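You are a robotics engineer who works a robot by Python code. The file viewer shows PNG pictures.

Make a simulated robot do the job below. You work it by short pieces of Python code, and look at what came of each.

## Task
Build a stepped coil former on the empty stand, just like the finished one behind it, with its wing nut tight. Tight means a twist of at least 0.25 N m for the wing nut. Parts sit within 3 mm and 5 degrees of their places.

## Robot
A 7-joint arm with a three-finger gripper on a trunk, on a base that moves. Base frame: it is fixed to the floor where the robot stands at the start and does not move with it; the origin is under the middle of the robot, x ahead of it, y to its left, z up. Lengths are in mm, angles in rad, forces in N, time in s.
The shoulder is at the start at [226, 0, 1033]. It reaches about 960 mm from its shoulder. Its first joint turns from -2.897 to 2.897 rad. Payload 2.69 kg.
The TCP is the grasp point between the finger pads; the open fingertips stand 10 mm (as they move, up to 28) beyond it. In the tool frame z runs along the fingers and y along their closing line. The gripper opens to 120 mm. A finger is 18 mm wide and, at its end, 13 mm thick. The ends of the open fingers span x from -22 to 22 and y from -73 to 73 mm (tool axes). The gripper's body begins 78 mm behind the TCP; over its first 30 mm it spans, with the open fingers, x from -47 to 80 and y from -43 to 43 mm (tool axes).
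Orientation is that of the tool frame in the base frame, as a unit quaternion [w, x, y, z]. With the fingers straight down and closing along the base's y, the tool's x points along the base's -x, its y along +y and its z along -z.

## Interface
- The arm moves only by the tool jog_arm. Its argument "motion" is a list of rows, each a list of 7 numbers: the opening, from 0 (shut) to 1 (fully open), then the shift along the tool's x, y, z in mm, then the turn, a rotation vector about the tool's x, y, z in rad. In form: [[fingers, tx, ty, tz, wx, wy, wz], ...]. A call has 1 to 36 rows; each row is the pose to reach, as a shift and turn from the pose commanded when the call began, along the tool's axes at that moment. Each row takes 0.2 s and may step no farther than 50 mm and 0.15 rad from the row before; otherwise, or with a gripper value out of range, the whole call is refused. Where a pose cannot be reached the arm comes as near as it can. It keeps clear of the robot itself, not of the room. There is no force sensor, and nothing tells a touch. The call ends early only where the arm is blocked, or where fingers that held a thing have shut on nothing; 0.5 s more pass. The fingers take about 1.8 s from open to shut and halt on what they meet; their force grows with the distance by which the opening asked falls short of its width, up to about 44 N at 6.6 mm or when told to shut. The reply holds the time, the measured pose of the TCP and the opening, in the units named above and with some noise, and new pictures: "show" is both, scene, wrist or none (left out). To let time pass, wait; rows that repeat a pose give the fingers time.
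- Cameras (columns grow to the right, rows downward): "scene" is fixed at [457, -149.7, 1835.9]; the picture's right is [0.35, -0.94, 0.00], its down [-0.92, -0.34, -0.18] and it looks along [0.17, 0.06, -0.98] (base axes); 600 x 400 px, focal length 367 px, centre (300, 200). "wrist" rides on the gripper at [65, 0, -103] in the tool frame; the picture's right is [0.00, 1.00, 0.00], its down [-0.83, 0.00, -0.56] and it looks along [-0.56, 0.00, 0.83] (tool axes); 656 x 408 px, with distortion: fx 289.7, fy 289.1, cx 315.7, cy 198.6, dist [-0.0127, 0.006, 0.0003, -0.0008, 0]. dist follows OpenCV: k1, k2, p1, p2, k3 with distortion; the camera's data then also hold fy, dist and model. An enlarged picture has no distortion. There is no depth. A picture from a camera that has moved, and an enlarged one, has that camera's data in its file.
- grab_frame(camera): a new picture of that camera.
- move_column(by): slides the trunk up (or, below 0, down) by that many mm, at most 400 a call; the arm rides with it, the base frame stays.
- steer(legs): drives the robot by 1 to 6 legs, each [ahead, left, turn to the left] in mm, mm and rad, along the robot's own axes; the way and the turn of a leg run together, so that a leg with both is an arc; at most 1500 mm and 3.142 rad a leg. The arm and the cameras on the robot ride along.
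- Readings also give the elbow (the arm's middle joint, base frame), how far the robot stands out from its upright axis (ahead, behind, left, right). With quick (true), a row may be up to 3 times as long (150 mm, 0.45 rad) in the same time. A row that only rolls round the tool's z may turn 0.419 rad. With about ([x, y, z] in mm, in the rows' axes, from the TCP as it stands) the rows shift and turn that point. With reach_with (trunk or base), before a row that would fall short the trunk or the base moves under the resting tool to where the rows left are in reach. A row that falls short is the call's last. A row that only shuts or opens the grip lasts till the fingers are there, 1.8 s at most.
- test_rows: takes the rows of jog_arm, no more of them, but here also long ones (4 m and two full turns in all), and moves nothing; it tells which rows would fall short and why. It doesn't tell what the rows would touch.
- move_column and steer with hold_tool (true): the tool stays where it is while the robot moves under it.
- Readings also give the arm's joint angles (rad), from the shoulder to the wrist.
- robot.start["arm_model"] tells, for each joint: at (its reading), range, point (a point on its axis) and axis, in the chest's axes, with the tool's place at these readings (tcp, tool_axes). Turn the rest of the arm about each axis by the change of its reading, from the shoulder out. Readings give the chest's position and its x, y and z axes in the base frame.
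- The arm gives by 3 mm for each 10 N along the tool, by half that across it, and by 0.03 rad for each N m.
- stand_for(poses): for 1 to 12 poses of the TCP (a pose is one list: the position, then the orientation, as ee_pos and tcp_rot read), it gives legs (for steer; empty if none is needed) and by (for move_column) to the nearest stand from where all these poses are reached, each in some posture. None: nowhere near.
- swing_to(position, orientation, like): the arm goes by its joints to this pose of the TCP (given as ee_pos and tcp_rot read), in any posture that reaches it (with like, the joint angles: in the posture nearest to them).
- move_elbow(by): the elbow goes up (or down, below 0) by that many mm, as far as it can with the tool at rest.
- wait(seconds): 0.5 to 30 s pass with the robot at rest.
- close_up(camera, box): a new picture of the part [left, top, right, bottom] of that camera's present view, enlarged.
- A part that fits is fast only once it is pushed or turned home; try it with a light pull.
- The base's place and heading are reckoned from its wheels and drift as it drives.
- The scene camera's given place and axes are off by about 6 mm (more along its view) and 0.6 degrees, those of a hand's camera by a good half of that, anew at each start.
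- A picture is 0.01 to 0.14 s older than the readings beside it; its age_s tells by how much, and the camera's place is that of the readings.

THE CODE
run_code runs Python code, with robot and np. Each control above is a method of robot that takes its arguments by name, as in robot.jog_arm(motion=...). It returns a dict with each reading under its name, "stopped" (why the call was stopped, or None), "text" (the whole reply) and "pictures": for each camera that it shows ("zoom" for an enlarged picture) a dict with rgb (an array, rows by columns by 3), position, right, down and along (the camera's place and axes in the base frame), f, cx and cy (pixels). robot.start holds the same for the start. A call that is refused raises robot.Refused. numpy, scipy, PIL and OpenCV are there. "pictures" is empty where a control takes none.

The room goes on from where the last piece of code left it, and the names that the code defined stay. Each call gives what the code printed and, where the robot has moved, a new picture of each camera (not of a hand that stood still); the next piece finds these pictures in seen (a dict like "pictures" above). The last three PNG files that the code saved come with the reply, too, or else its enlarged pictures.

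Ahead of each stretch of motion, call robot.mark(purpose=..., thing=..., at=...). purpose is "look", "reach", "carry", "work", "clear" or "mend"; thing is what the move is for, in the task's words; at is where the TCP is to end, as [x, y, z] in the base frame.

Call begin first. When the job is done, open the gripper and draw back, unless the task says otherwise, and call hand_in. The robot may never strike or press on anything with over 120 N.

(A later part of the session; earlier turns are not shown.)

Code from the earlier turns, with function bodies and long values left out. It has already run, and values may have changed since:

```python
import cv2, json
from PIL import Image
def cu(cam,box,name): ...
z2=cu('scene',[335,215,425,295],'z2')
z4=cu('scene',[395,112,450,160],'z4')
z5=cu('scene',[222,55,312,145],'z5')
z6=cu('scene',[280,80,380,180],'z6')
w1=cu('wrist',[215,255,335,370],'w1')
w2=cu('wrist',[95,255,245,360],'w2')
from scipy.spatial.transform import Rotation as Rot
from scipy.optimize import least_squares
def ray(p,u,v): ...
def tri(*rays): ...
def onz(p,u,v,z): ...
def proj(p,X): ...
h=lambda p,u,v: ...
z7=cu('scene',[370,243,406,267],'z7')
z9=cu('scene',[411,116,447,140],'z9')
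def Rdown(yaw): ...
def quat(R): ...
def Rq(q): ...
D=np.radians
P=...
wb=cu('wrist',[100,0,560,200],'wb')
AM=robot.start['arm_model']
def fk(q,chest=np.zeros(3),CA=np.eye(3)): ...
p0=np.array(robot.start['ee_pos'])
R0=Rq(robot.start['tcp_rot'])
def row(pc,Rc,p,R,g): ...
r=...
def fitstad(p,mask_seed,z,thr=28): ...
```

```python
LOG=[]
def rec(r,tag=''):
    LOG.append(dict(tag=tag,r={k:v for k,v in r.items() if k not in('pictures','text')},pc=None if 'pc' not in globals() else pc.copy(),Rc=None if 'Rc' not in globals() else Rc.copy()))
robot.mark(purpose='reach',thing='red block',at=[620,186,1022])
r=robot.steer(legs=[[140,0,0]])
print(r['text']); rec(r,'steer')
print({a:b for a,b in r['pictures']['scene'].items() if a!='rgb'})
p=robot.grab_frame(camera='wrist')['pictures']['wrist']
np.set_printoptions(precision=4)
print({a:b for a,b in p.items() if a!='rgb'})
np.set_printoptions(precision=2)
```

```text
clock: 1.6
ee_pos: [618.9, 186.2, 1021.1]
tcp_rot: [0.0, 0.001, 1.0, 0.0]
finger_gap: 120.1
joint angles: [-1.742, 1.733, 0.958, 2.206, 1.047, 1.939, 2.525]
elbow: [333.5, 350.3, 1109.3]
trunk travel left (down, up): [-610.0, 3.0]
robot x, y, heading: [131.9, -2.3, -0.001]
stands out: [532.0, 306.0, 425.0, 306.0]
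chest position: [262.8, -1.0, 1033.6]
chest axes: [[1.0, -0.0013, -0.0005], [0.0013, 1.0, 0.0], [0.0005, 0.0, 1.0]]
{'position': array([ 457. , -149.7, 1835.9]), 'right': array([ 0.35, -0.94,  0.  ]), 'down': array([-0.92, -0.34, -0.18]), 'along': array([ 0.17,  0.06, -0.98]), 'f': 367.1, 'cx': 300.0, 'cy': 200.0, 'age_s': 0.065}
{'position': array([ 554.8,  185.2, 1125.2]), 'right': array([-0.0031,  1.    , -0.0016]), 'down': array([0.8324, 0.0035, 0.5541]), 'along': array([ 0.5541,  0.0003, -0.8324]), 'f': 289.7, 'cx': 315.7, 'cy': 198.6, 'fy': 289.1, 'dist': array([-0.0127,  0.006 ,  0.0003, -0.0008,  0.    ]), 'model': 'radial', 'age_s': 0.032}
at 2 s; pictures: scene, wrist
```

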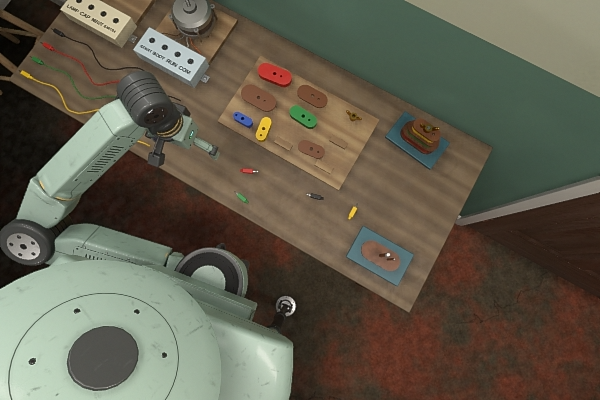

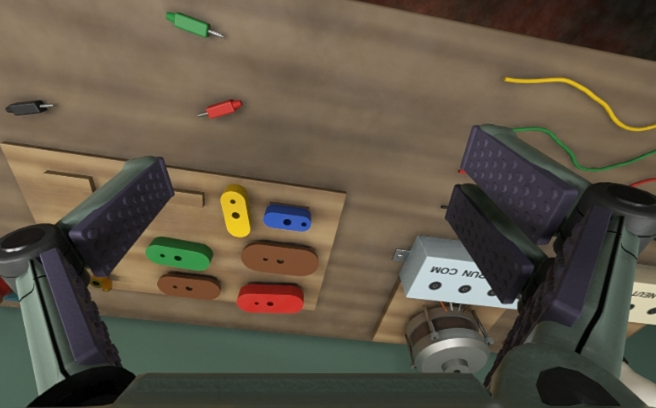

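```python
import time
PARTS={ # x,y,ztop,yaw,L,W,thick
'red':[958.3,117.5,834,D(-93.5),104,46,18],
'big':[877.5,138,822,D(-100.3),116,56,6],
'grn':[866.5,-6.5,826,D(-104.3),88,38,18],
'mid':[937,-9.5,822,D(-99.7),100,48,6],
'yel':[790.5,87.5,826,D(-179.1),72,30,18],
'sml':[784,-62,814,D(-93.3),84,40,6],
'blu':[795,154,834,D(84),56,22,18]}
PD=21.3
def stad_pts(L,W,n=120):
    r=W/2;a=(L-W)/2;per=4*a+2*np.pi*r;out=[];nr=[]
    for s in (np.arange(n)+.5)/n*per:
        if s<2*a: out.append((-a+s,-r));nr.append((0,-1))
        elif s<2*a+np.pi*r: t=(s-2*a)/r-np.pi/2;out.append((a+r*np.cos(t),r*np.sin(t)));nr.append((np.cos(t),np.sin(t)))
        elif s<4*a+np.pi*r: out.append((a-(s-2*a-np.pi*r),r));nr.append((0,1))
        else: t=(s-4*a-np.pi*r)/r+np.pi/2;out.append((-a+r*np.cos(t),r*np.sin(t)));nr.append((np.cos(t),np.sin(t)))
    return np.array(out),np.array(nr,float)
def circ(cx,r,n=36):
    t=np.arange(n)/n*2*np.pi;N=np.c_[np.cos(t),np.sin(t)];return N*r+[cx,0],N
def Rz(a): return Rot.from_rotvec([0,0,a]).as_matrix()
def frame(P): return Rz(P[3]),np.array(P[:3],float)
def to3(F,xy,z=0): xy=np.atleast_2d(xy);return np.c_[xy,np.full(len(xy),z)]@F[0].T+F[1]
def withpose(p,C):
    q=dict(p);q['position']=C[1];q['right'],q['down'],q['along']=C[0].T;return q
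def campose(p):
    M=np.array([p['right'],p['down'],p['along']]).T;U,_,V=np.linalg.svd(M);return U@V,np.array(p['position'],float)
def shot(cam,base,X,m=6):
    uv=proj(base,X);H,W=base['rgb'].shape[:2]
    l,t=np.maximum(uv.min(0)-m,0);r,b=np.minimum(uv.max(0)+m,[W,H])
    if r-l<12 or b-t<12: return None
    z=robot.close_up(camera=cam,box=[int(l),int(t),int(r),int(b)])['pictures']['zoom']
    return withpose(z,campose(base))
from scipy.ndimage import map_coordinates, gaussian_filter
def edges(p,uv,nuv,rng,minG=2.5):
    im=p.setdefault('_s',gaussian_filter(p['rgb'].astype(float),(1,1,0)))
    H,W=im.shape[:2];s=np.arange(-rng,rng+.01,.25)
    Q=uv[:,None,:]+s[None,:,None]*nuv[:,None,:]
    ok=(Q[...,0].min(1)>2)&(Q[...,0].max(1)<W-2)&(Q[...,1].min(1)>2)&(Q[...,1].max(1)<H-2)
    V=np.stack([map_coordinates(im[...,c],[Q[...,1]-.5,Q[...,0]-.5],order=3,mode='nearest') for c in range(3)],-1)
    G=np.linalg.norm(np.gradient(V,.25,axis=1),axis=2)
    k=G.argmax(1);ok&=(k>0)&(k<len(s)-1)&(G.max(1)>minG)
    return Q[np.arange(len(k)),k],ok
def curve(p,F,xy,N,z=0):
    a=proj(p,to3(F,xy,z));t=proj(p,to3(F,xy+.05*np.c_[-N[:,1],N[:,0]],z))-a
    t/=np.linalg.norm(t,axis=1)[:,None];return a,np.c_[t[:,1],-t[:,0]]
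def findholes(p,F,L,W):
    im=gaussian_filter(p['rgb'].astype(float),(1,1,0));H,Wd=im.shape[:2]
    sd=proj(p,to3(F,np.array([[-14,0],[-17,2],[-17,-2],[-20,0],[12,4],[12,-4]]))).astype(int)
    sd=sd[(sd[:,0]>=0)&(sd[:,0]<Wd)&(sd[:,1]>=0)&(sd[:,1]<H)]
    if len(sd)==0: return None
    c=np.median(im[sd[:,1],sd[:,0]],0)
    m=(np.linalg.norm(im-c,axis=2)>0.13*np.linalg.norm(c)).astype(np.uint8)
    cs,_=cv2.findContours(m,cv2.RETR_LIST,cv2.CHAIN_APPROX_NONE);A=[];B=[]
    for k in cs:
        if len(k)<12: continue
        X=plane(p,k[:,0]+.5,F);(x,y),r=cv2.minEnclosingCircle(X.astype(np.float32))
        if 4.6<r<6.8 and np.hypot(x,y)<10:A.append((x,y))
        if 2.7<r<4.5 and np.hypot(x-PD,y)<10:B.append((x,y))
    if not A or not B: return None
    a,b=np.array(A[0]),np.array(B[0]);d=b-a
    return F[0]@Rz(np.arctan2(d[1],d[0])),to3(F,a)[0]
def norm(p,uv): return (np.asarray(uv,float)-[p['cx'],p['cy']])/p['f']
def planeN(C,xy,F,z=0):
    d=np.c_[xy,np.ones(len(xy))]@C[0].T@F[0];o=F[0].T@(C[1]-F[1])
    return (o+d*((z-o[2])/d[:,2])[:,None])[:,:2]
def plane(p,uv,F,z=0): return planeN(campose(p),norm(p,uv),F,z)
def sdf(kind,X,L,W,pd=PD,r1=5.5,r2=3.5):
    if kind=='o': return np.hypot(np.maximum(np.abs(X[:,0])-(L-W)/2,0),X[:,1])-W/2
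    if kind=='h': return np.hypot(X[:,0],X[:,1])-r1
    if kind=='p': return np.hypot(X[:,0]-pd,X[:,1])-r2
def measure(p,F,L,W,holes=True,rngs=(1.3,.7)):
    if holes:
        F=findholes(p,F,L,W)
        if F is None: return None
    sc=p['f']/np.linalg.norm(F[1]-p['position']);v=np.array([L,W,PD,5.5,3.5]);C=campose(p)
    for rg in rngs:
        E={}
        for k,(xy,N) in dict(o=stad_pts(v[0],v[1]),h=circ(0,v[3]),p=circ(v[2],v[4],28)).items():
            e,ok=edges(p,*curve(p,F,xy,N),max(2,rg*sc));E[k]=norm(p,e[ok])
        mk=lambda x:(F[0]@Rz(x[2]),to3(F,x[:2])[0])
        v0=v.copy()
        fn=lambda x:np.concatenate([sdf(k,planeN(C,E[k],mk(x)),*x[3:]) for k in E]+[(x[3:]-v0)*.02])
        s=least_squares(fn,np.r_[0,0,0,v],loss='cauchy',f_scale=.15);F=mk(s.x);v=s.x[3:]
    res=[]
    for k in E:
        d=sdf(k,planeN(C,E[k],F),*v);E[k]=E[k][np.abs(d)<.3];res+=list(d[np.abs(d)<.3])
    return dict(E=E,F=F,v=v,rms=np.std(res),n=len(res),pic=p)
def yawof(F): return np.degrees(np.arctan2(F[0][1,0],F[0][0,0]))
def show(name,m): print(name,None if m is None else (m['F'][1],round(yawof(m['F']),2),m['v'],round(m['rms'],3),m['n']))
ST={}
def station(name,cam,parts,C=None):
    base=robot.grab_frame(camera=cam)['pictures'][cam]
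    st=ST.setdefault(name,dict(cam=cam,given=campose(base),obs={},log=LOG[-1],base=base))
    if C is not None: base=withpose(base,C)
    st['C']=campose(base)
    for k in parts:
        P=PARTS[k];F=frame(P)
        p=shot(cam,base,to3(F,stad_pts(P[4]+10,P[5]+10,24)[0]),3)
        m=None if p is None else measure(p,F,P[4],P[5])
        show(k,m)
        if m: st['obs'][k]=m
    return st
t=time.time()
station('S','scene',PARTS);print(time.time()-t)
station('W1','wrist',['red','big','grn','mid','yel','blu'])
ST['W0']=dict(cam='wrist',given=campose(w1),C=campose(w1),obs={},log=None)
for k,p in dict(red=w1,big=w1,yel=w1,blu=w1,grn=w2,mid=w2,sml=w2).items():
    m=measure(p,frame(PARTS[k]),*PARTS[k][4:6]);show(k,m)
    if m: ST['W0']['obs'][k]=m
def sheet(ms,name,cols=3):
    T=[]
    for m in ms:
        p=m['pic'];im=p['rgb'].copy()
        for e in m['E'].values():
            for u,v in e*p['f']+[p['cx'],p['cy']]: cv2.circle(im,(int(u),int(v)),1,(0,255,255),-1)
        T.append(cv2.resize(im,(656,412)))
    while len(T)%cols:T.append(np.zeros_like(T[0]))
    Image.fromarray(np.vstack([np.hstack(T[i:i+cols]) for i in range(0,len(T),cols)])).save(name+'.png')
sheet(ST['W1']['obs'].values(),'sh')
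```

```text
red (array([959.31, 118.47, 834.  ]), np.float64(-92.82), array([105.12,  46.81,  21.24,   5.35,   3.44]), np.float64(0.048), 184)
big (array([876.85, 138.61, 822.  ]), np.float64(-99.92), array([113.12,  54.84,  21.23,   5.37,   3.44]), np.float64(0.067), 183)
grn (array([867.2,  -6.1, 826. ]), np.float64(-103.97), array([88.9 , 38.62, 21.21,  5.37,  3.44]), np.float64(0.046), 184)
mid (array([937.75,  -8.9 , 822.  ]), np.float64(-99.86), array([97.  , 46.78, 21.24,  5.37,  3.44]), np.float64(0.058), 183)
yel (array([790.75,  88.05, 826.  ]), np.float64(-179.13), array([72.88, 30.42, 21.27,  5.35,  3.44]), np.float64(0.042), 184)
sml (array([785.38, -62.12, 814.  ]), np.float64(-92.92), array([84.28, 38.6 , 21.25,  5.36,  3.45]), np.float64(0.098), 149)
blu (array([795.31, 154.22, 834.  ]), np.float64(80.17), array([60.61, 24.41, 21.22,  5.35,  3.43]), np.float64(0.036), 184)
4.156720399856567
red (array([951.49, 113.18, 834.  ]), np.float64(-92.48), array([106.64,  47.56,  21.55,   5.43,   3.49]), np.float64(0.044), 183)
big None
grn None
mid (array([929.82, -15.79, 822.  ]), np.float64(-99.53), array([98.25, 47.39, 21.53,  5.42,  3.5 ]), np.float64(0.052), 181)
yel None
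blu None
red (array([959.8 , 115.87, 834.  ]), np.float64(-92.86), array([107.1 ,  48.12,  21.66,   5.29,   3.32]), np.float64(0.073), 182)
big (array([874.79, 136.24, 822.  ]), np.float64(-99.85), array([114.93,  56.01,  21.58,   5.33,   3.37]), np.float64(0.102), 173)
yel (array([787.2 ,  84.56, 826.  ]), np.float64(-178.99), array([74.43, 30.91, 21.74,  5.33,  3.39]), np.float64(0.042), 184)
blu (array([791.89, 151.61, 834.  ]), np.float64(80.24), array([61.52, 24.99, 21.58,  5.33,  3.37]), np.float64(0.042), 180)
grn (array([865.48, -10.62, 826.  ]), np.float64(-104.14), array([90.04, 39.62, 21.58,  5.35,  3.37]), np.float64(0.088), 177)
mid (array([937.31, -13.25, 822.  ]), np.float64(-99.87), array([98.32, 47.89, 21.58,  5.3 ,  3.34]), np.float64(0.075), 179)
sml (array([781.78, -67.18, 814.  ]), np.float64(-92.73), array([81.6 , 39.26, 21.46,  5.31,  3.38]), np.float64(0.06), 180)
at 2 s; pictures: sh.png
```

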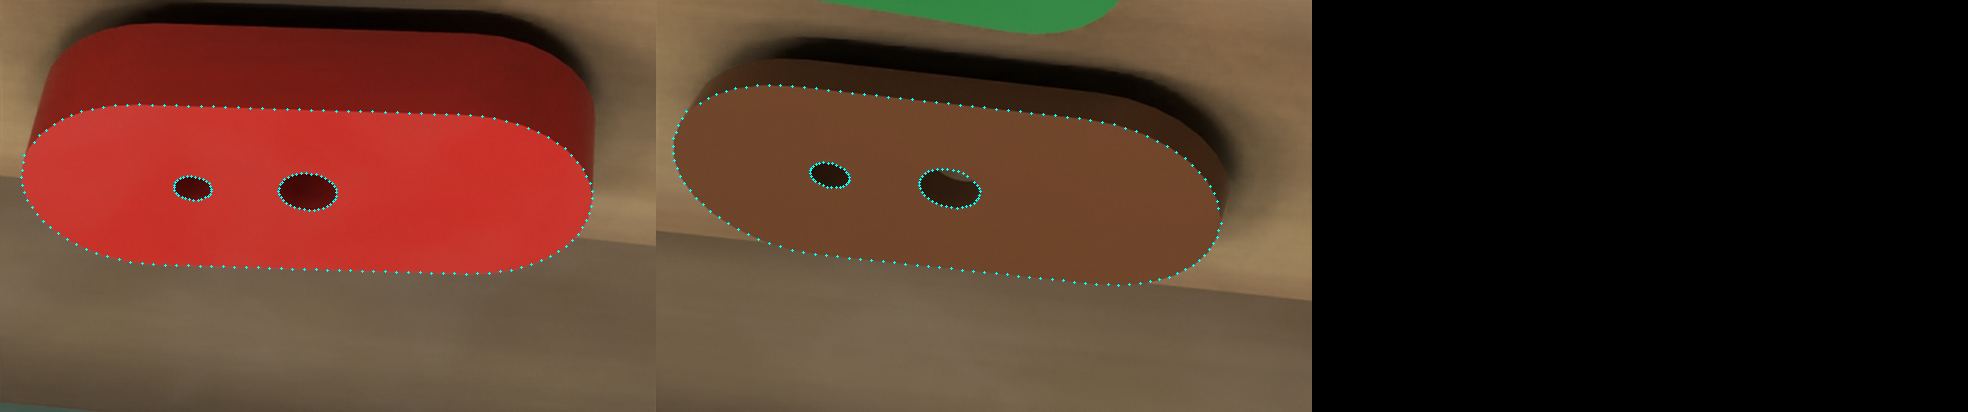

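```python
for k in PARTS: PARTS[k][0]-=7;PARTS[k][1]-=6;PARTS[k][2]+=4
PARTS['big'][4:6]=[113,55];PARTS['mid'][4:6]=[97,47];PARTS['sml'][4:6]=[81,38.6];PARTS['blu'][3:6]=[D(80.2),60.6,24.4]
PARTS['red'][4:6]=[105,46.8];PARTS['grn'][4:6]=[88.9,38.6];PARTS['yel'][4:6]=[72.9,30.4]
station('W1','wrist',['red','big','grn','mid','yel','blu'])
m=ST['S']['obs']['sml'];m=measure(m['pic'],m['F'],81,38.6);show('sml',m);ST['S']['obs']['sml']=m
PARTS['bas']=[564.6,-346.3,816,D(-99.6),113,55,6]
station('S','scene',['bas'])
PARTS['bas'][0]-=7;PARTS['bas'][1]-=6;PARTS['bas'][2]+=4
# hand-eye nominal
a=np.arctan2(.5555,.8315)
HE0=(np.array([[0,1,0],[-np.cos(a),0,-np.sin(a)],[-np.sin(a),0,np.cos(a)]]).T,np.array([65.,0,-103]))
HE=HE0
def comp(A,B): return A[0]@B[0],A[0]@B[1]+A[1]
def inv(A): return A[0].T,-A[0].T@A[1]
def pert(A,x): return Rot.from_rotvec(x[3:6]).as_matrix()@A[0],A[1]+x[:3]
def diff(A,B): return np.r_[A[1]-B[1],Rot.from_matrix(A[0]@B[0].T).as_rotvec()]
def toolread(st): r=st['log']['r'];return Rq(r['tcp_rot']),np.array(r['ee_pos'])
PTS={}   # name -> 3D point ; observations in st['pts'][name]=normalised xy
HR=[5.4,3.45]
def ba(verbose=True):
    global HE,PD
    sn=[s for s in ST if ST[s]['obs'] or ST[s].get('pts')];pn=[k for k in PARTS if any(k in ST[s]['obs'] for s in sn)];qn=list(PTS)
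    x0=np.r_[diff(HE,HE0),PD,HR,np.zeros(6*len(sn)),np.concatenate([PARTS[k][:6] for k in pn]),np.concatenate([PTS[k] for k in qn]) if qn else []]
    o1=9;o2=o1+6*len(sn);o3=o2+6*len(pn)
    blocks=[]
    blocks.append((list(range(6)),lambda x:x[:6]/[3,3,3,.006,.006,.006]))
    for i,s in enumerate(sn):
        st=ST[s];ci=list(range(o1+6*i,o1+6*i+6))
        if st['cam']=='scene' or st['log'] is None:
            blocks.append((ci,lambda x,st=st,ci=ci:diff(pert(st['C'],x[ci]),st['given'])/[15,15,10,.012,.012,.015]))
        else:
            T1=toolread(st);T2=comp(st['given'],inv(HE0))
            def f(x,st=st,ci=ci,T1=T1,T2=T2):
                T=comp(pert(st['C'],x[ci]),inv(pert(HE0,x[:6])))
                return np.r_[diff(T,T1)/[.5,.5,.5,.002,.002,.002],diff(T,T2)/[1,1,1,.004,.004,.004]]
            blocks.append((ci+list(range(6)),f))
        for k,m in st['obs'].items():
            pi=list(range(o2+6*pn.index(k),o2+6*pn.index(k)+6))
            sg=.5 if st['cam']=='scene' else .15+.0007*np.linalg.norm(st['C'][1]-PARTS[k][:3])
            def f(x,st=st,ci=ci,pi=pi,m=m,sg=sg):
                C=pert(st['C'],x[ci]);P=x[pi];F=frame(P)
                return np.concatenate([sdf(e,planeN(C,m['E'][e],F),P[4],P[5],*x[6:9]) for e in m['E']])/sg
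            blocks.append((ci+pi+[6,7,8],f))
        for k,(xy,sg) in st.get('pts',{}).items():
            qi=list(range(o3+3*qn.index(k),o3+3*qn.index(k)+3))
            def f(x,st=st,ci=ci,qi=qi,xy=xy,sg=sg):
                C=pert(st['C'],x[ci]);c=C[0].T@(x[qi]-C[1]);return (c[:2]-xy*c[2])/sg
            blocks.append((ci+qi,f))
    for a,b,dz,sg in ZREL:
        if a in pn and b in pn:
            ia,ib=o2+6*pn.index(a)+2,o2+6*pn.index(b)+2
            blocks.append(([ia,ib],lambda x,ia=ia,ib=ib,dz=dz,sg=sg:np.array([(x[ia]-x[ib]-dz)/sg])))
    for a,b in SAME:
        if a in pn and b in pn:
            ia,ib=o2+6*pn.index(a)+4,o2+6*pn.index(b)+4
            blocks.append(([ia,ia+1,ib,ib+1],lambda x,ia=ia,ib=ib:(x[ia:ia+2]-x[ib:ib+2])/.03))
    x=x0.copy()
    for it in range(6):
        H=np.eye(len(x))*1e-6;g=np.zeros(len(x));cost=0
        for idx,f in blocks:
            r0=f(x);J=np.zeros((len(r0),len(idx)))
            for j,ii in enumerate(idx):
                y=x.copy();y[ii]+=1e-5;J[:,j]=(f(y)-r0)/1e-5
            H[np.ix_(idx,idx)]+=J.T@J;g[idx]+=J.T@r0;cost+=r0@r0
        dx=-np.linalg.solve(H,g);x+=dx
        if np.abs(dx).max()<1e-3:break
    sd=np.sqrt(np.diag(np.linalg.inv(H)))
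    HE=pert(HE0,x[:6]);PD=x[6];HR[:]=x[7:9]
    for i,s in enumerate(sn): ST[s]['C']=pert(ST[s]['C'],x[o1+6*i:o1+6*i+6])
    for i,k in enumerate(pn): PARTS[k][:6]=x[o2+6*i:o2+6*i+6]
    for i,k in enumerate(qn): PTS[k]=x[o3+3*i:o3+3*i+3]
    print('cost',round(cost,1),'HE',x[:3],x[3:6]*1000,'sd',sd[:3],sd[3:6]*1000,'PD',x[6:9])
    if verbose:
        for i,k in enumerate(pn): P=PARTS[k];print(k,np.array(P[:3]),round(np.degrees(P[3]),2),np.array(P[4:6]),sd[o2+6*i:o2+6*i+3])
        for i,k in enumerate(qn): print(k,PTS[k],sd[o3+3*i:o3+3*i+3])
        for s in sn:
            st=ST[s]
            if st['cam']=='wrist' and st['log']:
                T=comp(st['C'],inv(HE));d=diff(T,toolread(st));e=diff(T,(st['log']['Rc'],st['log']['pc'])) if st['log']['pc'] is not None else d*0
                print(s,'vis-read',d[:3],d[3:]*1000,'vis-cmd',e[:3],e[3:]*1000)
            else: d=diff(st['C'],st['given']);print(s,d[:3],d[3:]*1000)
ZREL=[];SAME=[]
ba()
```

```text
red (array([945.96, 114.21, 838.  ]), np.float64(-92.49), array([105.2 ,  46.85,  21.26,   5.35,   3.43]), np.float64(0.046), 183)
big (array([863.36, 134.21, 826.  ]), np.float64(-99.56), array([113.01,  54.84,  21.23,   5.36,   3.43]), np.float64(0.059), 183)
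grn (array([854.54, -10.55, 830.  ]), np.float64(-103.7), array([88.86, 38.7 , 21.24,  5.37,  3.44]), np.float64(0.043), 183)
mid (array([924.93, -13.16, 826.  ]), np.float64(-99.53), array([96.94, 46.82, 21.24,  5.36,  3.44]), np.float64(0.056), 181)
yel (array([777.64,  83.45, 830.  ]), np.float64(-179.04), array([72.83, 30.42, 21.27,  5.35,  3.44]), np.float64(0.03), 184)
blu (array([781.97, 149.5 , 838.  ]), np.float64(80.42), array([60.53, 24.45, 21.21,  5.37,  3.46]), np.float64(0.03), 184)
sml (array([785.37, -62.14, 814.  ]), np.float64(-92.94), array([80.65, 38.6 , 21.23,  5.36,  3.44]), np.float64(0.051), 183)
bas None
cost 5746.3 HE [  8.65 -12.38 -53.76] [-0.08  0.2  -0.02] sd [2.89 2.89 2.76] [6.   5.99 6.  ] PD [-0.01  0.12  0.14]
red [ 545.13  173.59 1179.51] -303.57 [0.71 0.17] [2.95 2.93 2.8 ]
big [ 545.26  173.56 1179.52] -390.18 [0.39 0.24] [2.94 2.93 2.8 ]
grn [ 545.2   173.2  1179.38] -377.6 [0.21 0.87] [2.94 2.94 2.8 ]
mid [ 545.13  173.16 1179.43] 12.51 [0.23 0.34] [2.95 2.94 2.8 ]
yel [ 544.86  173.44 1179.81] -90.47 [0.13 0.35] [2.94 2.93 2.8 ]
sml [ 544.77  172.98 1179.57] -24.68 [0.21 0.25] [2.94 2.94 2.8 ]
blu [ 544.87  173.48 1179.8 ] 52.64 [0.18 0.42] [2.94 2.93 2.8 ]
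S [  86.41  322.27 -652.38] [-0.51  1.9  -0.42]
W1 vis-read [-0.05 -0.47  1.39] [0.13 1.28 1.31] vis-cmd [-0. -0.  0.] [0. 0. 0.]
W0 [128.44 -12.58  54.94] [-0.07 -0.95  0.78]
at 2 s; pictures: 053_zoom.png, 054_zoom.png, 056_zoom.png
```

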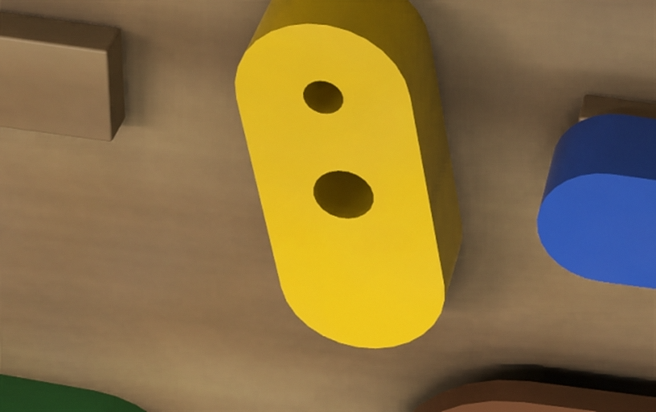

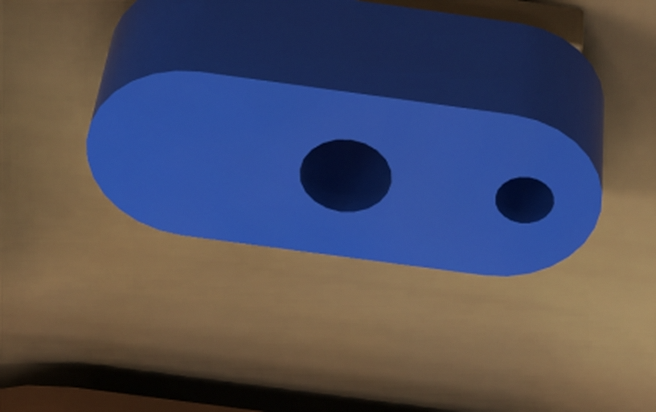

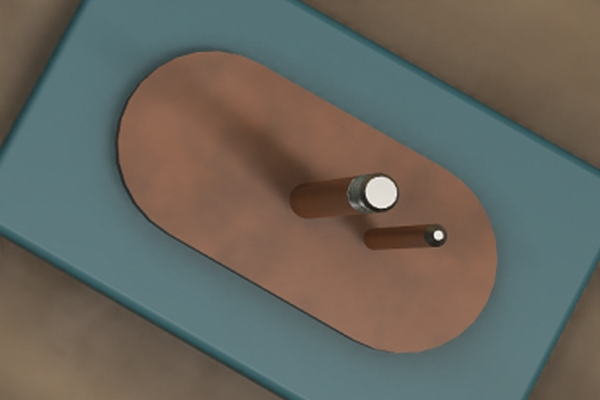

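```python
def ba(verbose=True,only=None):
    global HE,PD
    sn=[s for s in ST if ST[s]['obs'] or ST[s].get('pts')];pn=[k for k in PARTS if any(k in ST[s]['obs'] for s in sn)];qn=list(PTS)
    x0=np.r_[diff(HE,HE0),PD,HR,np.zeros(6*len(sn)),np.concatenate([PARTS[k][:6] for k in pn]),np.concatenate([PTS[k] for k in qn]) if qn else []]
    o1=9;o2=o1+6*len(sn);o3=o2+6*len(pn)
    blocks=[]
    blocks.append((list(range(6)),lambda x:x[:6]/[2.5,2.5,2.5,.005,.005,.005]))
    for i,s in enumerate(sn):
        st=ST[s];ci=list(range(o1+6*i,o1+6*i+6))
        if st['cam']=='scene' or st['log'] is None:
            blocks.append((ci,lambda x,st=st,ci=ci:diff(pert(st['C'],x[ci]),st['given'])/[15,15,10,.012,.012,.015]))
        else:
            T1=toolread(st);T2=comp(st['given'],inv(HE0))
            def f(x,st=st,ci=ci,T1=T1,T2=T2):
                T=comp(pert(st['C'],x[ci]),inv(pert(HE0,x[:6])))
                return np.r_[diff(T,T1)/[.5,.5,.5,.002,.002,.002],diff(T,T2)/[1,1,1,.004,.004,.004]]*st.get('w',1)
            blocks.append((ci+list(range(6)),f))
        for k,m in st['obs'].items():
            pi=list(range(o2+6*pn.index(k),o2+6*pn.index(k)+6))
            sg=np.hypot(1.0/m['pic']['f'],.0002)
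            def f(x,st=st,ci=ci,pi=pi,m=m,sg=sg):
                C=pert(st['C'],x[ci]);P=x[pi];F=frame(P)
                return np.concatenate([sdf(e,planeN(C,m['E'][e],F),P[4],P[5],*x[6:9]) for e in m['E']])/sg/np.linalg.norm(C[1]-F[1])
            blocks.append((ci+pi+[6,7,8],f))
        for k,(xy,sg) in st.get('pts',{}).items():
            qi=list(range(o3+3*qn.index(k),o3+3*qn.index(k)+3))
            def f(x,st=st,ci=ci,qi=qi,xy=xy,sg=sg):
                C=pert(st['C'],x[ci]);c=C[0].T@(x[qi]-C[1]);return (c[:2]/c[2]-xy)/sg
            blocks.append((ci+qi,f))
    for a,b,dz,sg in ZREL:
        if a in pn and b in pn:
            ia,ib=o2+6*pn.index(a)+2,o2+6*pn.index(b)+2
            blocks.append(([ia,ib],lambda x,ia=ia,ib=ib,dz=dz,sg=sg:np.array([(x[ia]-x[ib]-dz)/sg])))
    for a,b in SAME:
        if a in pn and b in pn:
            ia,ib=o2+6*pn.index(a)+4,o2+6*pn.index(b)+4
            blocks.append(([ia,ia+1,ib,ib+1],lambda x,ia=ia,ib=ib:(x[ia:ia+2]-x[ib:ib+2])/.03))
    if 'bas' in pn:
        ib=o2+6*pn.index('bas')
        for k,on in (('stud',0),('pin',1)):
            if k in qn:
                iq=o3+3*qn.index(k)
                blocks.append(([ib,ib+1,ib+3,iq,iq+1,6],lambda x,iq=iq,on=on,ib=ib:(x[iq:iq+2]-x[ib:ib+2]-on*x[6]*np.array([np.cos(x[ib+3]),np.sin(x[ib+3])]))/.1))
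    x=x0.copy()
    for it in range(8):
        H=np.eye(len(x))*1e-6;g=np.zeros(len(x));cost=0
        for idx,f in blocks:
            r0=f(x);J=np.zeros((len(r0),len(idx)))
            for j,ii in enumerate(idx):
                y=x.copy();y[ii]+=1e-6;J[:,j]=(f(y)-r0)/1e-6
            H[np.ix_(idx,idx)]+=J.T@J;g[idx]+=J.T@r0;cost+=r0@r0
        dx=-np.linalg.solve(H,g);x+=dx
        if np.abs(dx).max()<1e-2:break
    sd=np.sqrt(np.diag(np.linalg.inv(H)))
    HE=pert(HE0,x[:6]);PD=x[6];HR[:]=x[7:9]
    for i,s in enumerate(sn): ST[s]['C']=pert(ST[s]['C'],x[o1+6*i:o1+6*i+6])
    for i,k in enumerate(pn): PARTS[k][:6]=x[o2+6*i:o2+6*i+6]
    for i,k in enumerate(qn): PTS[k]=x[o3+3*i:o3+3*i+3]
    print('cost',round(cost,1),'HE',x[:3],x[3:6]*1000,'sd',sd[:3],sd[3:6]*1000,'PD',x[6:9])
    if verbose:
        for i,k in enumerate(pn):
            if only is None or k in only: P=PARTS[k];print(k,np.array(P[:3]),round(np.degrees(P[3]),2),np.array(P[4:6]),sd[o2+6*i:o2+6*i+3])
        for i,k in enumerate(qn):
            if only is None or k in only: print(k,PTS[k],sd[o3+3*i:o3+3*i+3])
        for s in sn:
            if only is not None and s not in only: continue
            st=ST[s]
            if st['cam']=='wrist' and st['log']:
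                T=comp(st['C'],inv(HE));d=diff(T,toolread(st));e=diff(T,(st['log']['Rc'],st['log']['pc'])) if st['log']['pc'] is not None else d*0
                print(s,'vis-read',d[:3],d[3:]*1000,'vis-cmd',e[:3],e[3:]*1000)
            else: d=diff(st['C'],st['given']);print(s,d[:3],d[3:]*1000)
HE=HE0;PD=21.24;HR=[5.36,3.44]
for s in ST: ST[s]['C']=ST[s]['given']
ST['S']['C']=pert(ST['S']['C'],np.array([-13,-4,4,0,0,0]));ST['W0']['C']=pert(ST['W0']['C'],np.array([-5,-2,0,0,0,0]))
for k,m in ST['W1']['obs'].items(): PARTS[k][:6]=list(m['F'][1])+[D(yawof(m['F']))]+list(m['v'][:2])
PARTS['sml'][:6]=[772.5,-66.5,818,D(-92.7),80.7,38.6]
def outline(p,F,L,W,rngs=(1.5,.7),free=True,sel=None):
    sc=p['f']/np.linalg.norm(F[1]-p['position']);v=np.array([L,W],float);C=campose(p)
    for rg in rngs:
        xy,N=stad_pts(v[0],v[1],160)
        if sel is not None: kk=sel(xy);xy,N=xy[kk],N[kk]
        e,ok=edges(p,*curve(p,F,xy,N),max(2,rg*sc));E=norm(p,e[ok])
        mk=lambda x:(F[0]@Rz(x[2]),to3(F,x[:2])[0]);v0=v.copy()
        s=least_squares(lambda x:np.r_[sdf('o',planeN(C,E,mk(x)),*x[3:]),(x[3:]-v0)*.02] if free else np.r_[sdf('o',planeN(C,E,mk(x)),*v0),x[3:]-v0],np.r_[0,0,0,v],loss='cauchy',f_scale=.15);F=mk(s.x);v=s.x[3:]
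    d=sdf('o',planeN(C,E,F),*v);k=np.abs(d)<.3
    return dict(E={'o':E[k]},F=F,v=v,rms=np.std(d[k]),n=int(k.sum()),pic=p)
F=frame([564.6,-346.3,816,D(-99.6)])
pb=shot('scene',ST['S']['base'],to3(F,stad_pts(123,65,24)[0]),3)
m=outline(pb,F,113,55);show('bas',m);ST['S']['obs']['bas']=m
def blob(p,uv,thr=60):
    im=gaussian_filter(p['rgb'].astype(float),(.7,.7,0));u,v=int(uv[0]),int(uv[1]);c=im[v,u]
    mk=(np.linalg.norm(im-c,axis=2)<thr).astype(np.uint8);n,l=cv2.connectedComponents(mk);yy,xx=np.nonzero(l==l[v,u])
    return np.array([xx.mean()+.5,yy.mean()+.5]),np.sqrt(len(xx)/np.pi)
a,ra=blob(z7,(305,195),140);b,rb=blob(z7,(399,265),140);print(a,ra,b,rb)
ST['S']['pts']={'stud':(norm(z7,a),.0001),'pin':(norm(z7,b),.0001)}
PARTS['bas']=[552,-350,820,D(-99.6),113,55,6]
PTS['stud']=np.array([552,-350,908.]);PTS['pin']=np.array([548.5,-371,891.])
SAME=[('bas','big')]
ba()
sheet([m],'sh',1)
```

```text
bas (array([ 564.73, -346.3 ,  816.  ]), np.float64(-99.43), array([113.25,  54.8 ]), np.float64(0.065), 160)
[305.25 195.61] 25.885175495191827 [399.33 265.91] 7.694520051971082
cost 156.0 HE [-0.25  0.   -0.03] [ 0.78  3.17 -0.79] sd [2.44 2.44 2.42] [1.77 1.86 4.51] PD [21.05  5.3   3.4 ]
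red [941.17 114.64 838.85] -92.71 [104.2   46.26] [5.93 3.2  5.07]
big [859.61 134.68 826.89] -99.75 [112.08  54.22] [4.94 2.93 5.21]
grn [850.24  -8.77 830.98] -103.88 [88.09 38.26] [4.9  3.81 5.16]
mid [920.02 -11.57 826.85] -99.72 [96.1  46.25] [5.73 3.97 5.22]
yel [774.45  84.59 831.  ] -179.17 [72.15 30.18] [3.99 2.97 5.16]
sml [769.28 -64.4  818.97] -92.83 [80.04 38.2 ] [4.08 4.24 5.31]
blu [778.87 150.12 839.08] 80.24 [60.02 24.19] [4.02 2.72 5.07]
bas [ 550.35 -346.06  825.27] -99.38 [112.09  54.22] [3.51 7.55 5.49]
stud [ 550.33 -346.07  912.7 ] [3.51 7.56 4.44]
pin [ 546.89 -366.84  896.42] [3.58 7.82 4.61]
S [-7.05 -0.53 -0.76] [-1.31  6.33  0.87]
W1 vis-read [ 0.15 -0.19  0.2 ] [-0.43  0.75  1.12] vis-cmd [ 0. -0.  0.] [-0.  0.  0.]
W0 [-1.93  0.46  0.23] [-3.    6.33 -5.16]
at 2 s; pictures: sh.png
```

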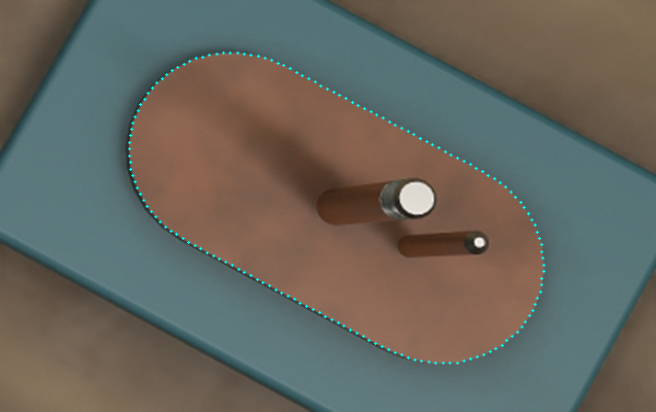

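```python
pc=np.array([619.0,185.8,1021.5]);Rc=Rdown(np.pi);gc=1.0
from scipy.spatial.transform import Slerp
def plan(pts,R=None,g=None,vmax=42,wmax=.135,acc=14,blend=35,rspan=(0,1),gspan=(0,1),n=None,vend=None):
    R=Rc if R is None else R;g=gc if g is None else g
    W=[pc]+[np.array(p,float) for p in pts];Q=[W[0]]
    for i in range(1,len(W)-1):
        a,b,c=W[i-1:i+2];la,lc=np.linalg.norm(a-b),np.linalg.norm(c-b)
        bl=blend[i-1] if hasattr(blend,'__len__') else blend
        u=b+(a-b)/la*min(bl,la*.5);v=b+(c-b)/lc*min(bl,lc*.5)
        Q+=[(1-t)**2*u+2*t*(1-t)*b+t*t*v for t in np.linspace(0,1,12)]
    Q=np.array(Q+[W[-1]]);s=np.r_[0,np.cumsum(np.linalg.norm(np.diff(Q,axis=0),axis=1))];L=s[-1]
    rv=Rot.from_matrix(Rc.T@R).as_rotvec();ang=np.linalg.norm(rv)
    um=min(vmax/max(L,1e-6),wmax*(rspan[1]-rspan[0])/max(ang,1e-6));ta=max(vmax/acc,1)
    if um*ta>1: ta=np.sqrt(ta/um);um=1/ta
    T=1/um+ta;N=max(int(np.ceil(T)),1,n or 0);out=[]
    for i in range(1,N+1):
        t=T*i/N
        u=um*t*t/2/ta if t<ta else (1-um*(T-t)**2/2/ta if t>T-ta else um*(t-ta/2))
        p=np.array([np.interp(u*L,s,Q[:,j]) for j in range(3)])
        fr=np.clip((u-rspan[0])/(rspan[1]-rspan[0]),0,1);fg=np.clip((u-gspan[0])/(gspan[1]-gspan[0]),0,1)
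        out.append((p,Rc@Rot.from_rotvec(rv*fr).as_matrix(),gc+(g-gc)*fg))
    return out
def run(poses,tag='',quiet=False):
    global pc,Rc,gc,last
    rows=[row(pc,Rc,*x) for x in poses]
    t=robot.test_rows(motion=rows)['text']
    if 'every row' not in t: raise RuntimeError(t)
    r=robot.jog_arm(motion=rows);last=r
    pc,Rc,gc=poses[-1];pc=np.array(pc,float);rec(r,tag)
    d=diff((Rq(r['tcp_rot']),np.array(r['ee_pos'])),(Rc,pc))
    print(tag,len(rows),'rows; t',r['clock'],'pos',r['ee_pos'],'err',d[:3],d[3:]*1000,'gap',r['finger_gap'],'' if quiet else ('q',r['joint angles'],'chest',r['chest position']))
    if r['stopped']: print(r['text']);raise RuntimeError('stopped')
    return r
tgt=[941.2,114.6,893]
robot.mark(purpose='reach',thing='red block',at=tgt)
run(plan([[930,117,935],tgt],Rdown(D(-92.7)),64/120,rspan=(0,.92),gspan=(0,.8)),'pre red')
def Cnow():
    r=LOG[-1]['r'];return comp((Rq(r['tcp_rot']),np.array(r['ee_pos'])),HE)
st=station('W2','wrist',['red','big'],Cnow())
```

```text
pre red 16 rows; t 5.1 pos [940.6, 114.1, 892.2] err [-0.6 -0.5 -0.8] [ 0.    0.   -3.78] gap 64.0 ('q', [-0.904, 1.855, 1.658, 1.398, 1.274, 1.536, 1.141], 'chest', [263.1, -1.1, 1033.3])
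red (array([945.1 , 109.25, 838.85]), np.float64(-92.82), array([104.02,  46.08,  21.02,   5.26,   3.38]), np.float64(0.052), 184)
big None
at 5 s; pictures: scene, wrist, 061_zoom.png, 062_zoom.png
```

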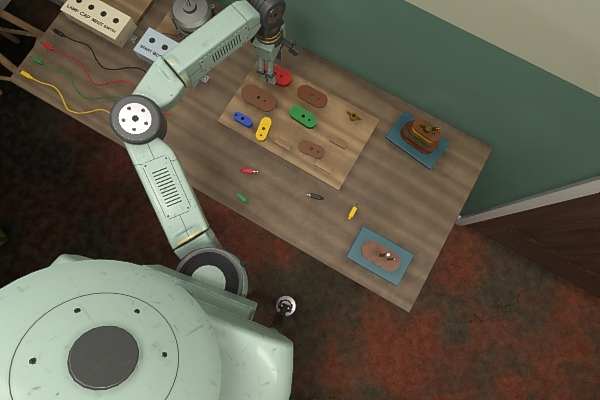

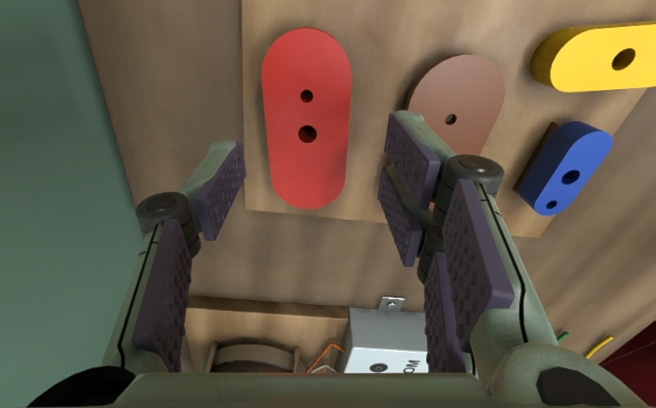

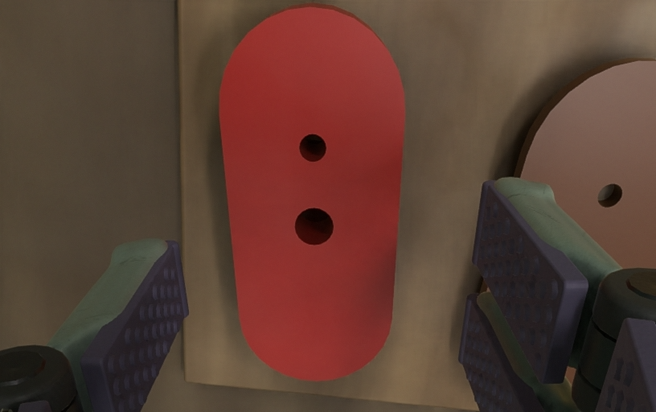

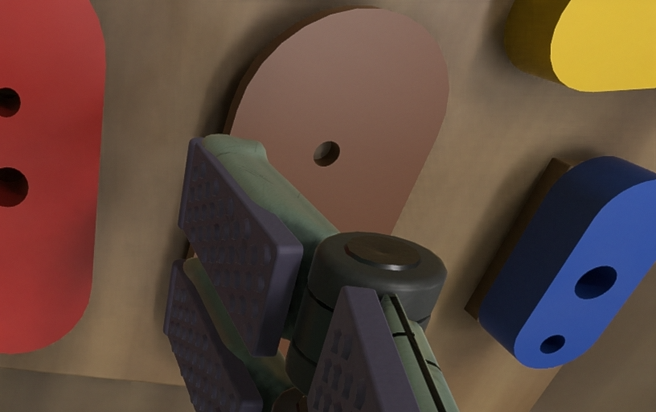

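```python
ba(False)
station('W2','wrist',['blu'],ST['W2']['C'])
ba()
f1=cu('wrist',[205,130,277,190],'f1');f2=cu('wrist',[350,100,450,215],'f2')
for n in ['f1','f2']:
    im=Image.open(n+'.png'); im.resize((im.width*2,im.height*2),Image.LANCZOS).save(n+'.png')
```

```text
cost 174.6 HE [-3.9  -0.32  0.11] [0.83 3.5  1.23] sd [1.32 1.26 2.37] [1.73 1.58 3.98] PD [21.12  5.31  3.41]
blu (array([783.41, 149.05, 838.23]), np.float64(80.17), array([60.3 , 24.31, 21.14,  5.32,  3.41]), np.float64(0.03), 182)
cost 181.9 HE [-3.94 -0.25  0.09] [1.04 4.03 1.33] sd [1.29 1.24 2.37] [1.33 1.36 3.97] PD [21.13  5.31  3.41]
red [945.85 113.09 837.91] -92.85 [104.57  46.39] [1.09 1.11 2.63]
big [864.14 133.39 825.85] -99.88 [112.47  54.4 ] [0.89 0.92 2.65]
grn [854.39 -10.54 829.96] -104.02 [88.39 38.37] [1.39 1.47 2.65]
mid [924.31 -13.48 825.87] -99.86 [96.41 46.38] [1.48 1.54 2.65]
yel [778.64  83.31 829.9 ] -179.3 [72.4  30.29] [1.04 1.09 2.65]
sml [773.08 -66.16 817.86] -92.97 [80.3  38.31] [1.6  1.7  2.68]
blu [783.26 149.07 837.99] 80.1 [60.27 24.29] [0.81 0.85 2.63]
bas [ 553.03 -348.38  823.33] -99.5 [112.47  54.39] [2.93 3.06 2.92]
stud [ 553.02 -348.39  911.8 ] [2.93 3.06 2.82]
pin [ 549.53 -369.23  895.27] [3.02 3.15 2.81]
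S [-3.43 -3.65  1.34] [ 0.35  7.25 -0.97]
W1 vis-read [ 0.2  -0.26  0.41] [-0.23  0.1   0.69] vis-cmd [ 0. -0.  0.] [-0.  0.  0.]
W0 [1.2  0.44 0.11] [-3.06  6.17 -7.6 ]
W2 vis-read [0.09 0.   0.26] [-1.13  0.14  1.72] vis-cmd [-0.51 -0.5  -0.54] [-1.13  0.13 -2.07]
f1 (412, 656, 3) {'position': array([938.7,  48.9, 997.6]), 'right': array([-1.  ,  0.04,  0.  ]), 'down': array([0.04, 0.83, 0.55]), 'along': array([ 0.02,  0.55, -0.83]), 'f': 1978.6, 'cx': 838.6, 'cy': 470.4, 'age_s': 0.038}
f2 (412, 656, 3) {'position': array([938.7,  48.9, 997.6]), 'right': array([-1.  ,  0.04,  0.  ]), 'down': array([0.04, 0.83, 0.55]), 'along': array([ 0.02,  0.55, -0.83]), 'f': 1029.7, 'cx': 27.0, 'cy': 352.8, 'age_s': 0.038}
at 5 s; pictures: f1.png, f2.png
```

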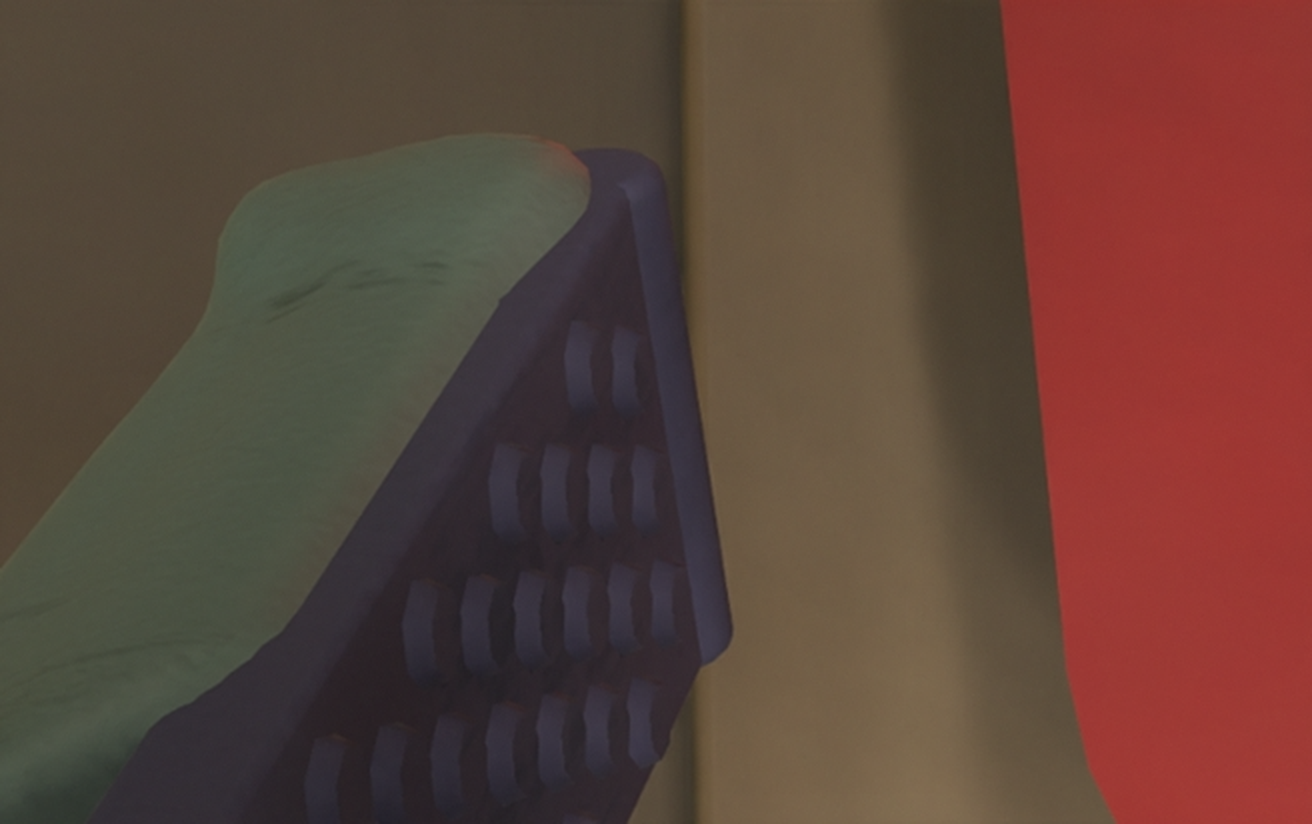

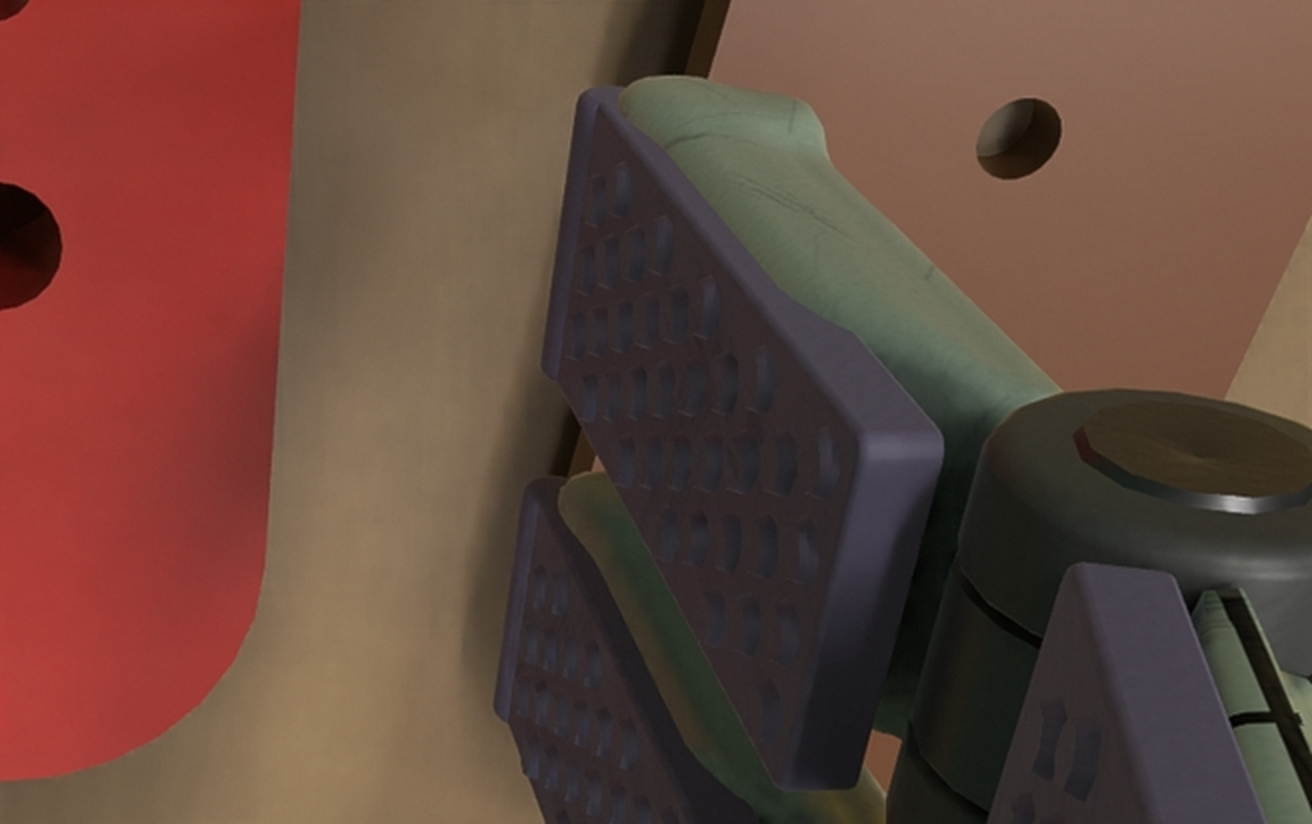

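```python
def tipfit(Ls,Rs,gap):
    dl=np.c_[Ls,np.ones(len(Ls))]@HE[0].T;dr=np.c_[Rs,np.ones(len(Rs))]@HE[0].T
    sl=dl[:,1]/dl[:,2];sr=dr[:,1]/dr[:,2]
    dz=gap/(sr.mean()-sl.mean())
    print('slopes',sl*dz,sr*dz,'tip z',round(HE[1][2]+dz,2),'y mid',round(HE[1][1]+dz*(sr.mean()+sl.mean())/2,2),'x',HE[1][0]+dl[:,0]/dl[:,2]*dz,HE[1][0]+dr[:,0]/dr[:,2]*dz)
tipfit(norm(f1,np.array([[663,155],[738,660]])/2),norm(f2,np.array([[579,87],[493,720]])/2),64.3)
tipfit(norm(wb,np.array([[180,496],[214,606]])/2),norm(wb,np.array([[1062,405],[979,673]])/2),120.4)
# check the model former against the chosen parts
Cs=ST['S']['C'];pm=withpose(z4,Cs)
zt=PARTS['bas'][2]+72
c=onz(withpose(z9,Cs),603/2,383/2,PTS['stud'][2]);pn_=onz(withpose(z9,Cs),745/2,600/2,zt)
yw=np.arctan2(*(pn_-c)[1::-1]);print(c,pn_,np.degrees(yw))
im=cv2.resize(z4['rgb'],(1200,800),interpolation=cv2.INTER_CUBIC)
for k,zs in dict(bas=[0],red=[0],big=[24],grn=[24],mid=[48],yel=[48],sml=[72]).items():
    for z in zs:
        for u,v in proj(pm,to3(frame([c[0],c[1],PARTS['bas'][2]+z,yw]),stad_pts(*PARTS[k][4:6],70)[0]))*2: cv2.circle(im,(int(u),int(v)),2,(0,255,255) if PARTS[k][6]==6 else (255,255,255),-1)
Image.fromarray(im).save('ov.png')
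```

```text
slopes [-33.3  -33.36] [30.89 31.05] tip z 18.93 y mid -1.43 x [11.16 -7.73] [ 24.25 -20.88]
slopes [-61.31 -61.51] [59.01 58.96] tip z 2.56 y mid -1.46 x [11.06 -7.43] [ 24.12 -20.45]
[ 908.18 -345.87  911.8 ] [ 902.05 -366.07  895.33] -106.87380496898646
at 5 s; pictures: ov.png
```

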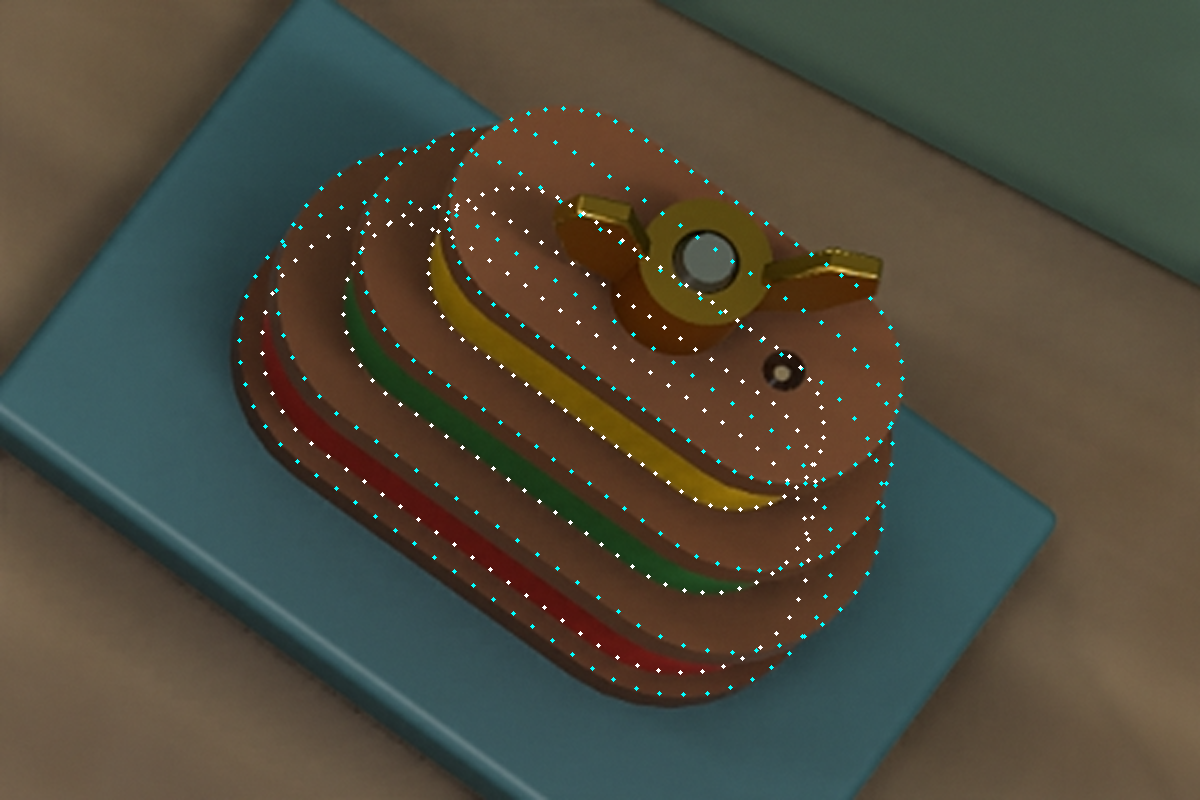

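```python
T=comp(ST['W2']['C'],inv(HE))
cs=np.array([[x+1.7,y-1.44,18.9] for x,y in [(9,-32),(-9,-32),(22.4,32),(4,32),(-4,32),(-22.4,32),(9,-45),(-9,-45),(22.4,45),(4,45),(-4,45),(-22.4,45)]])@T[0].T+T[1]
SB=withpose(ST['S']['base'],ST['S']['C'])
p=shot('scene',SB,cs,10)
im=cv2.resize(p['rgb'],(1200,800),interpolation=cv2.INTER_CUBIC)
for u,v in proj(p,cs)*2: cv2.circle(im,(int(u),int(v)),3,(0,255,255),-1)
Image.fromarray(im).save('ov.png')
```

```text
at 5 s; pictures: ov.png
```

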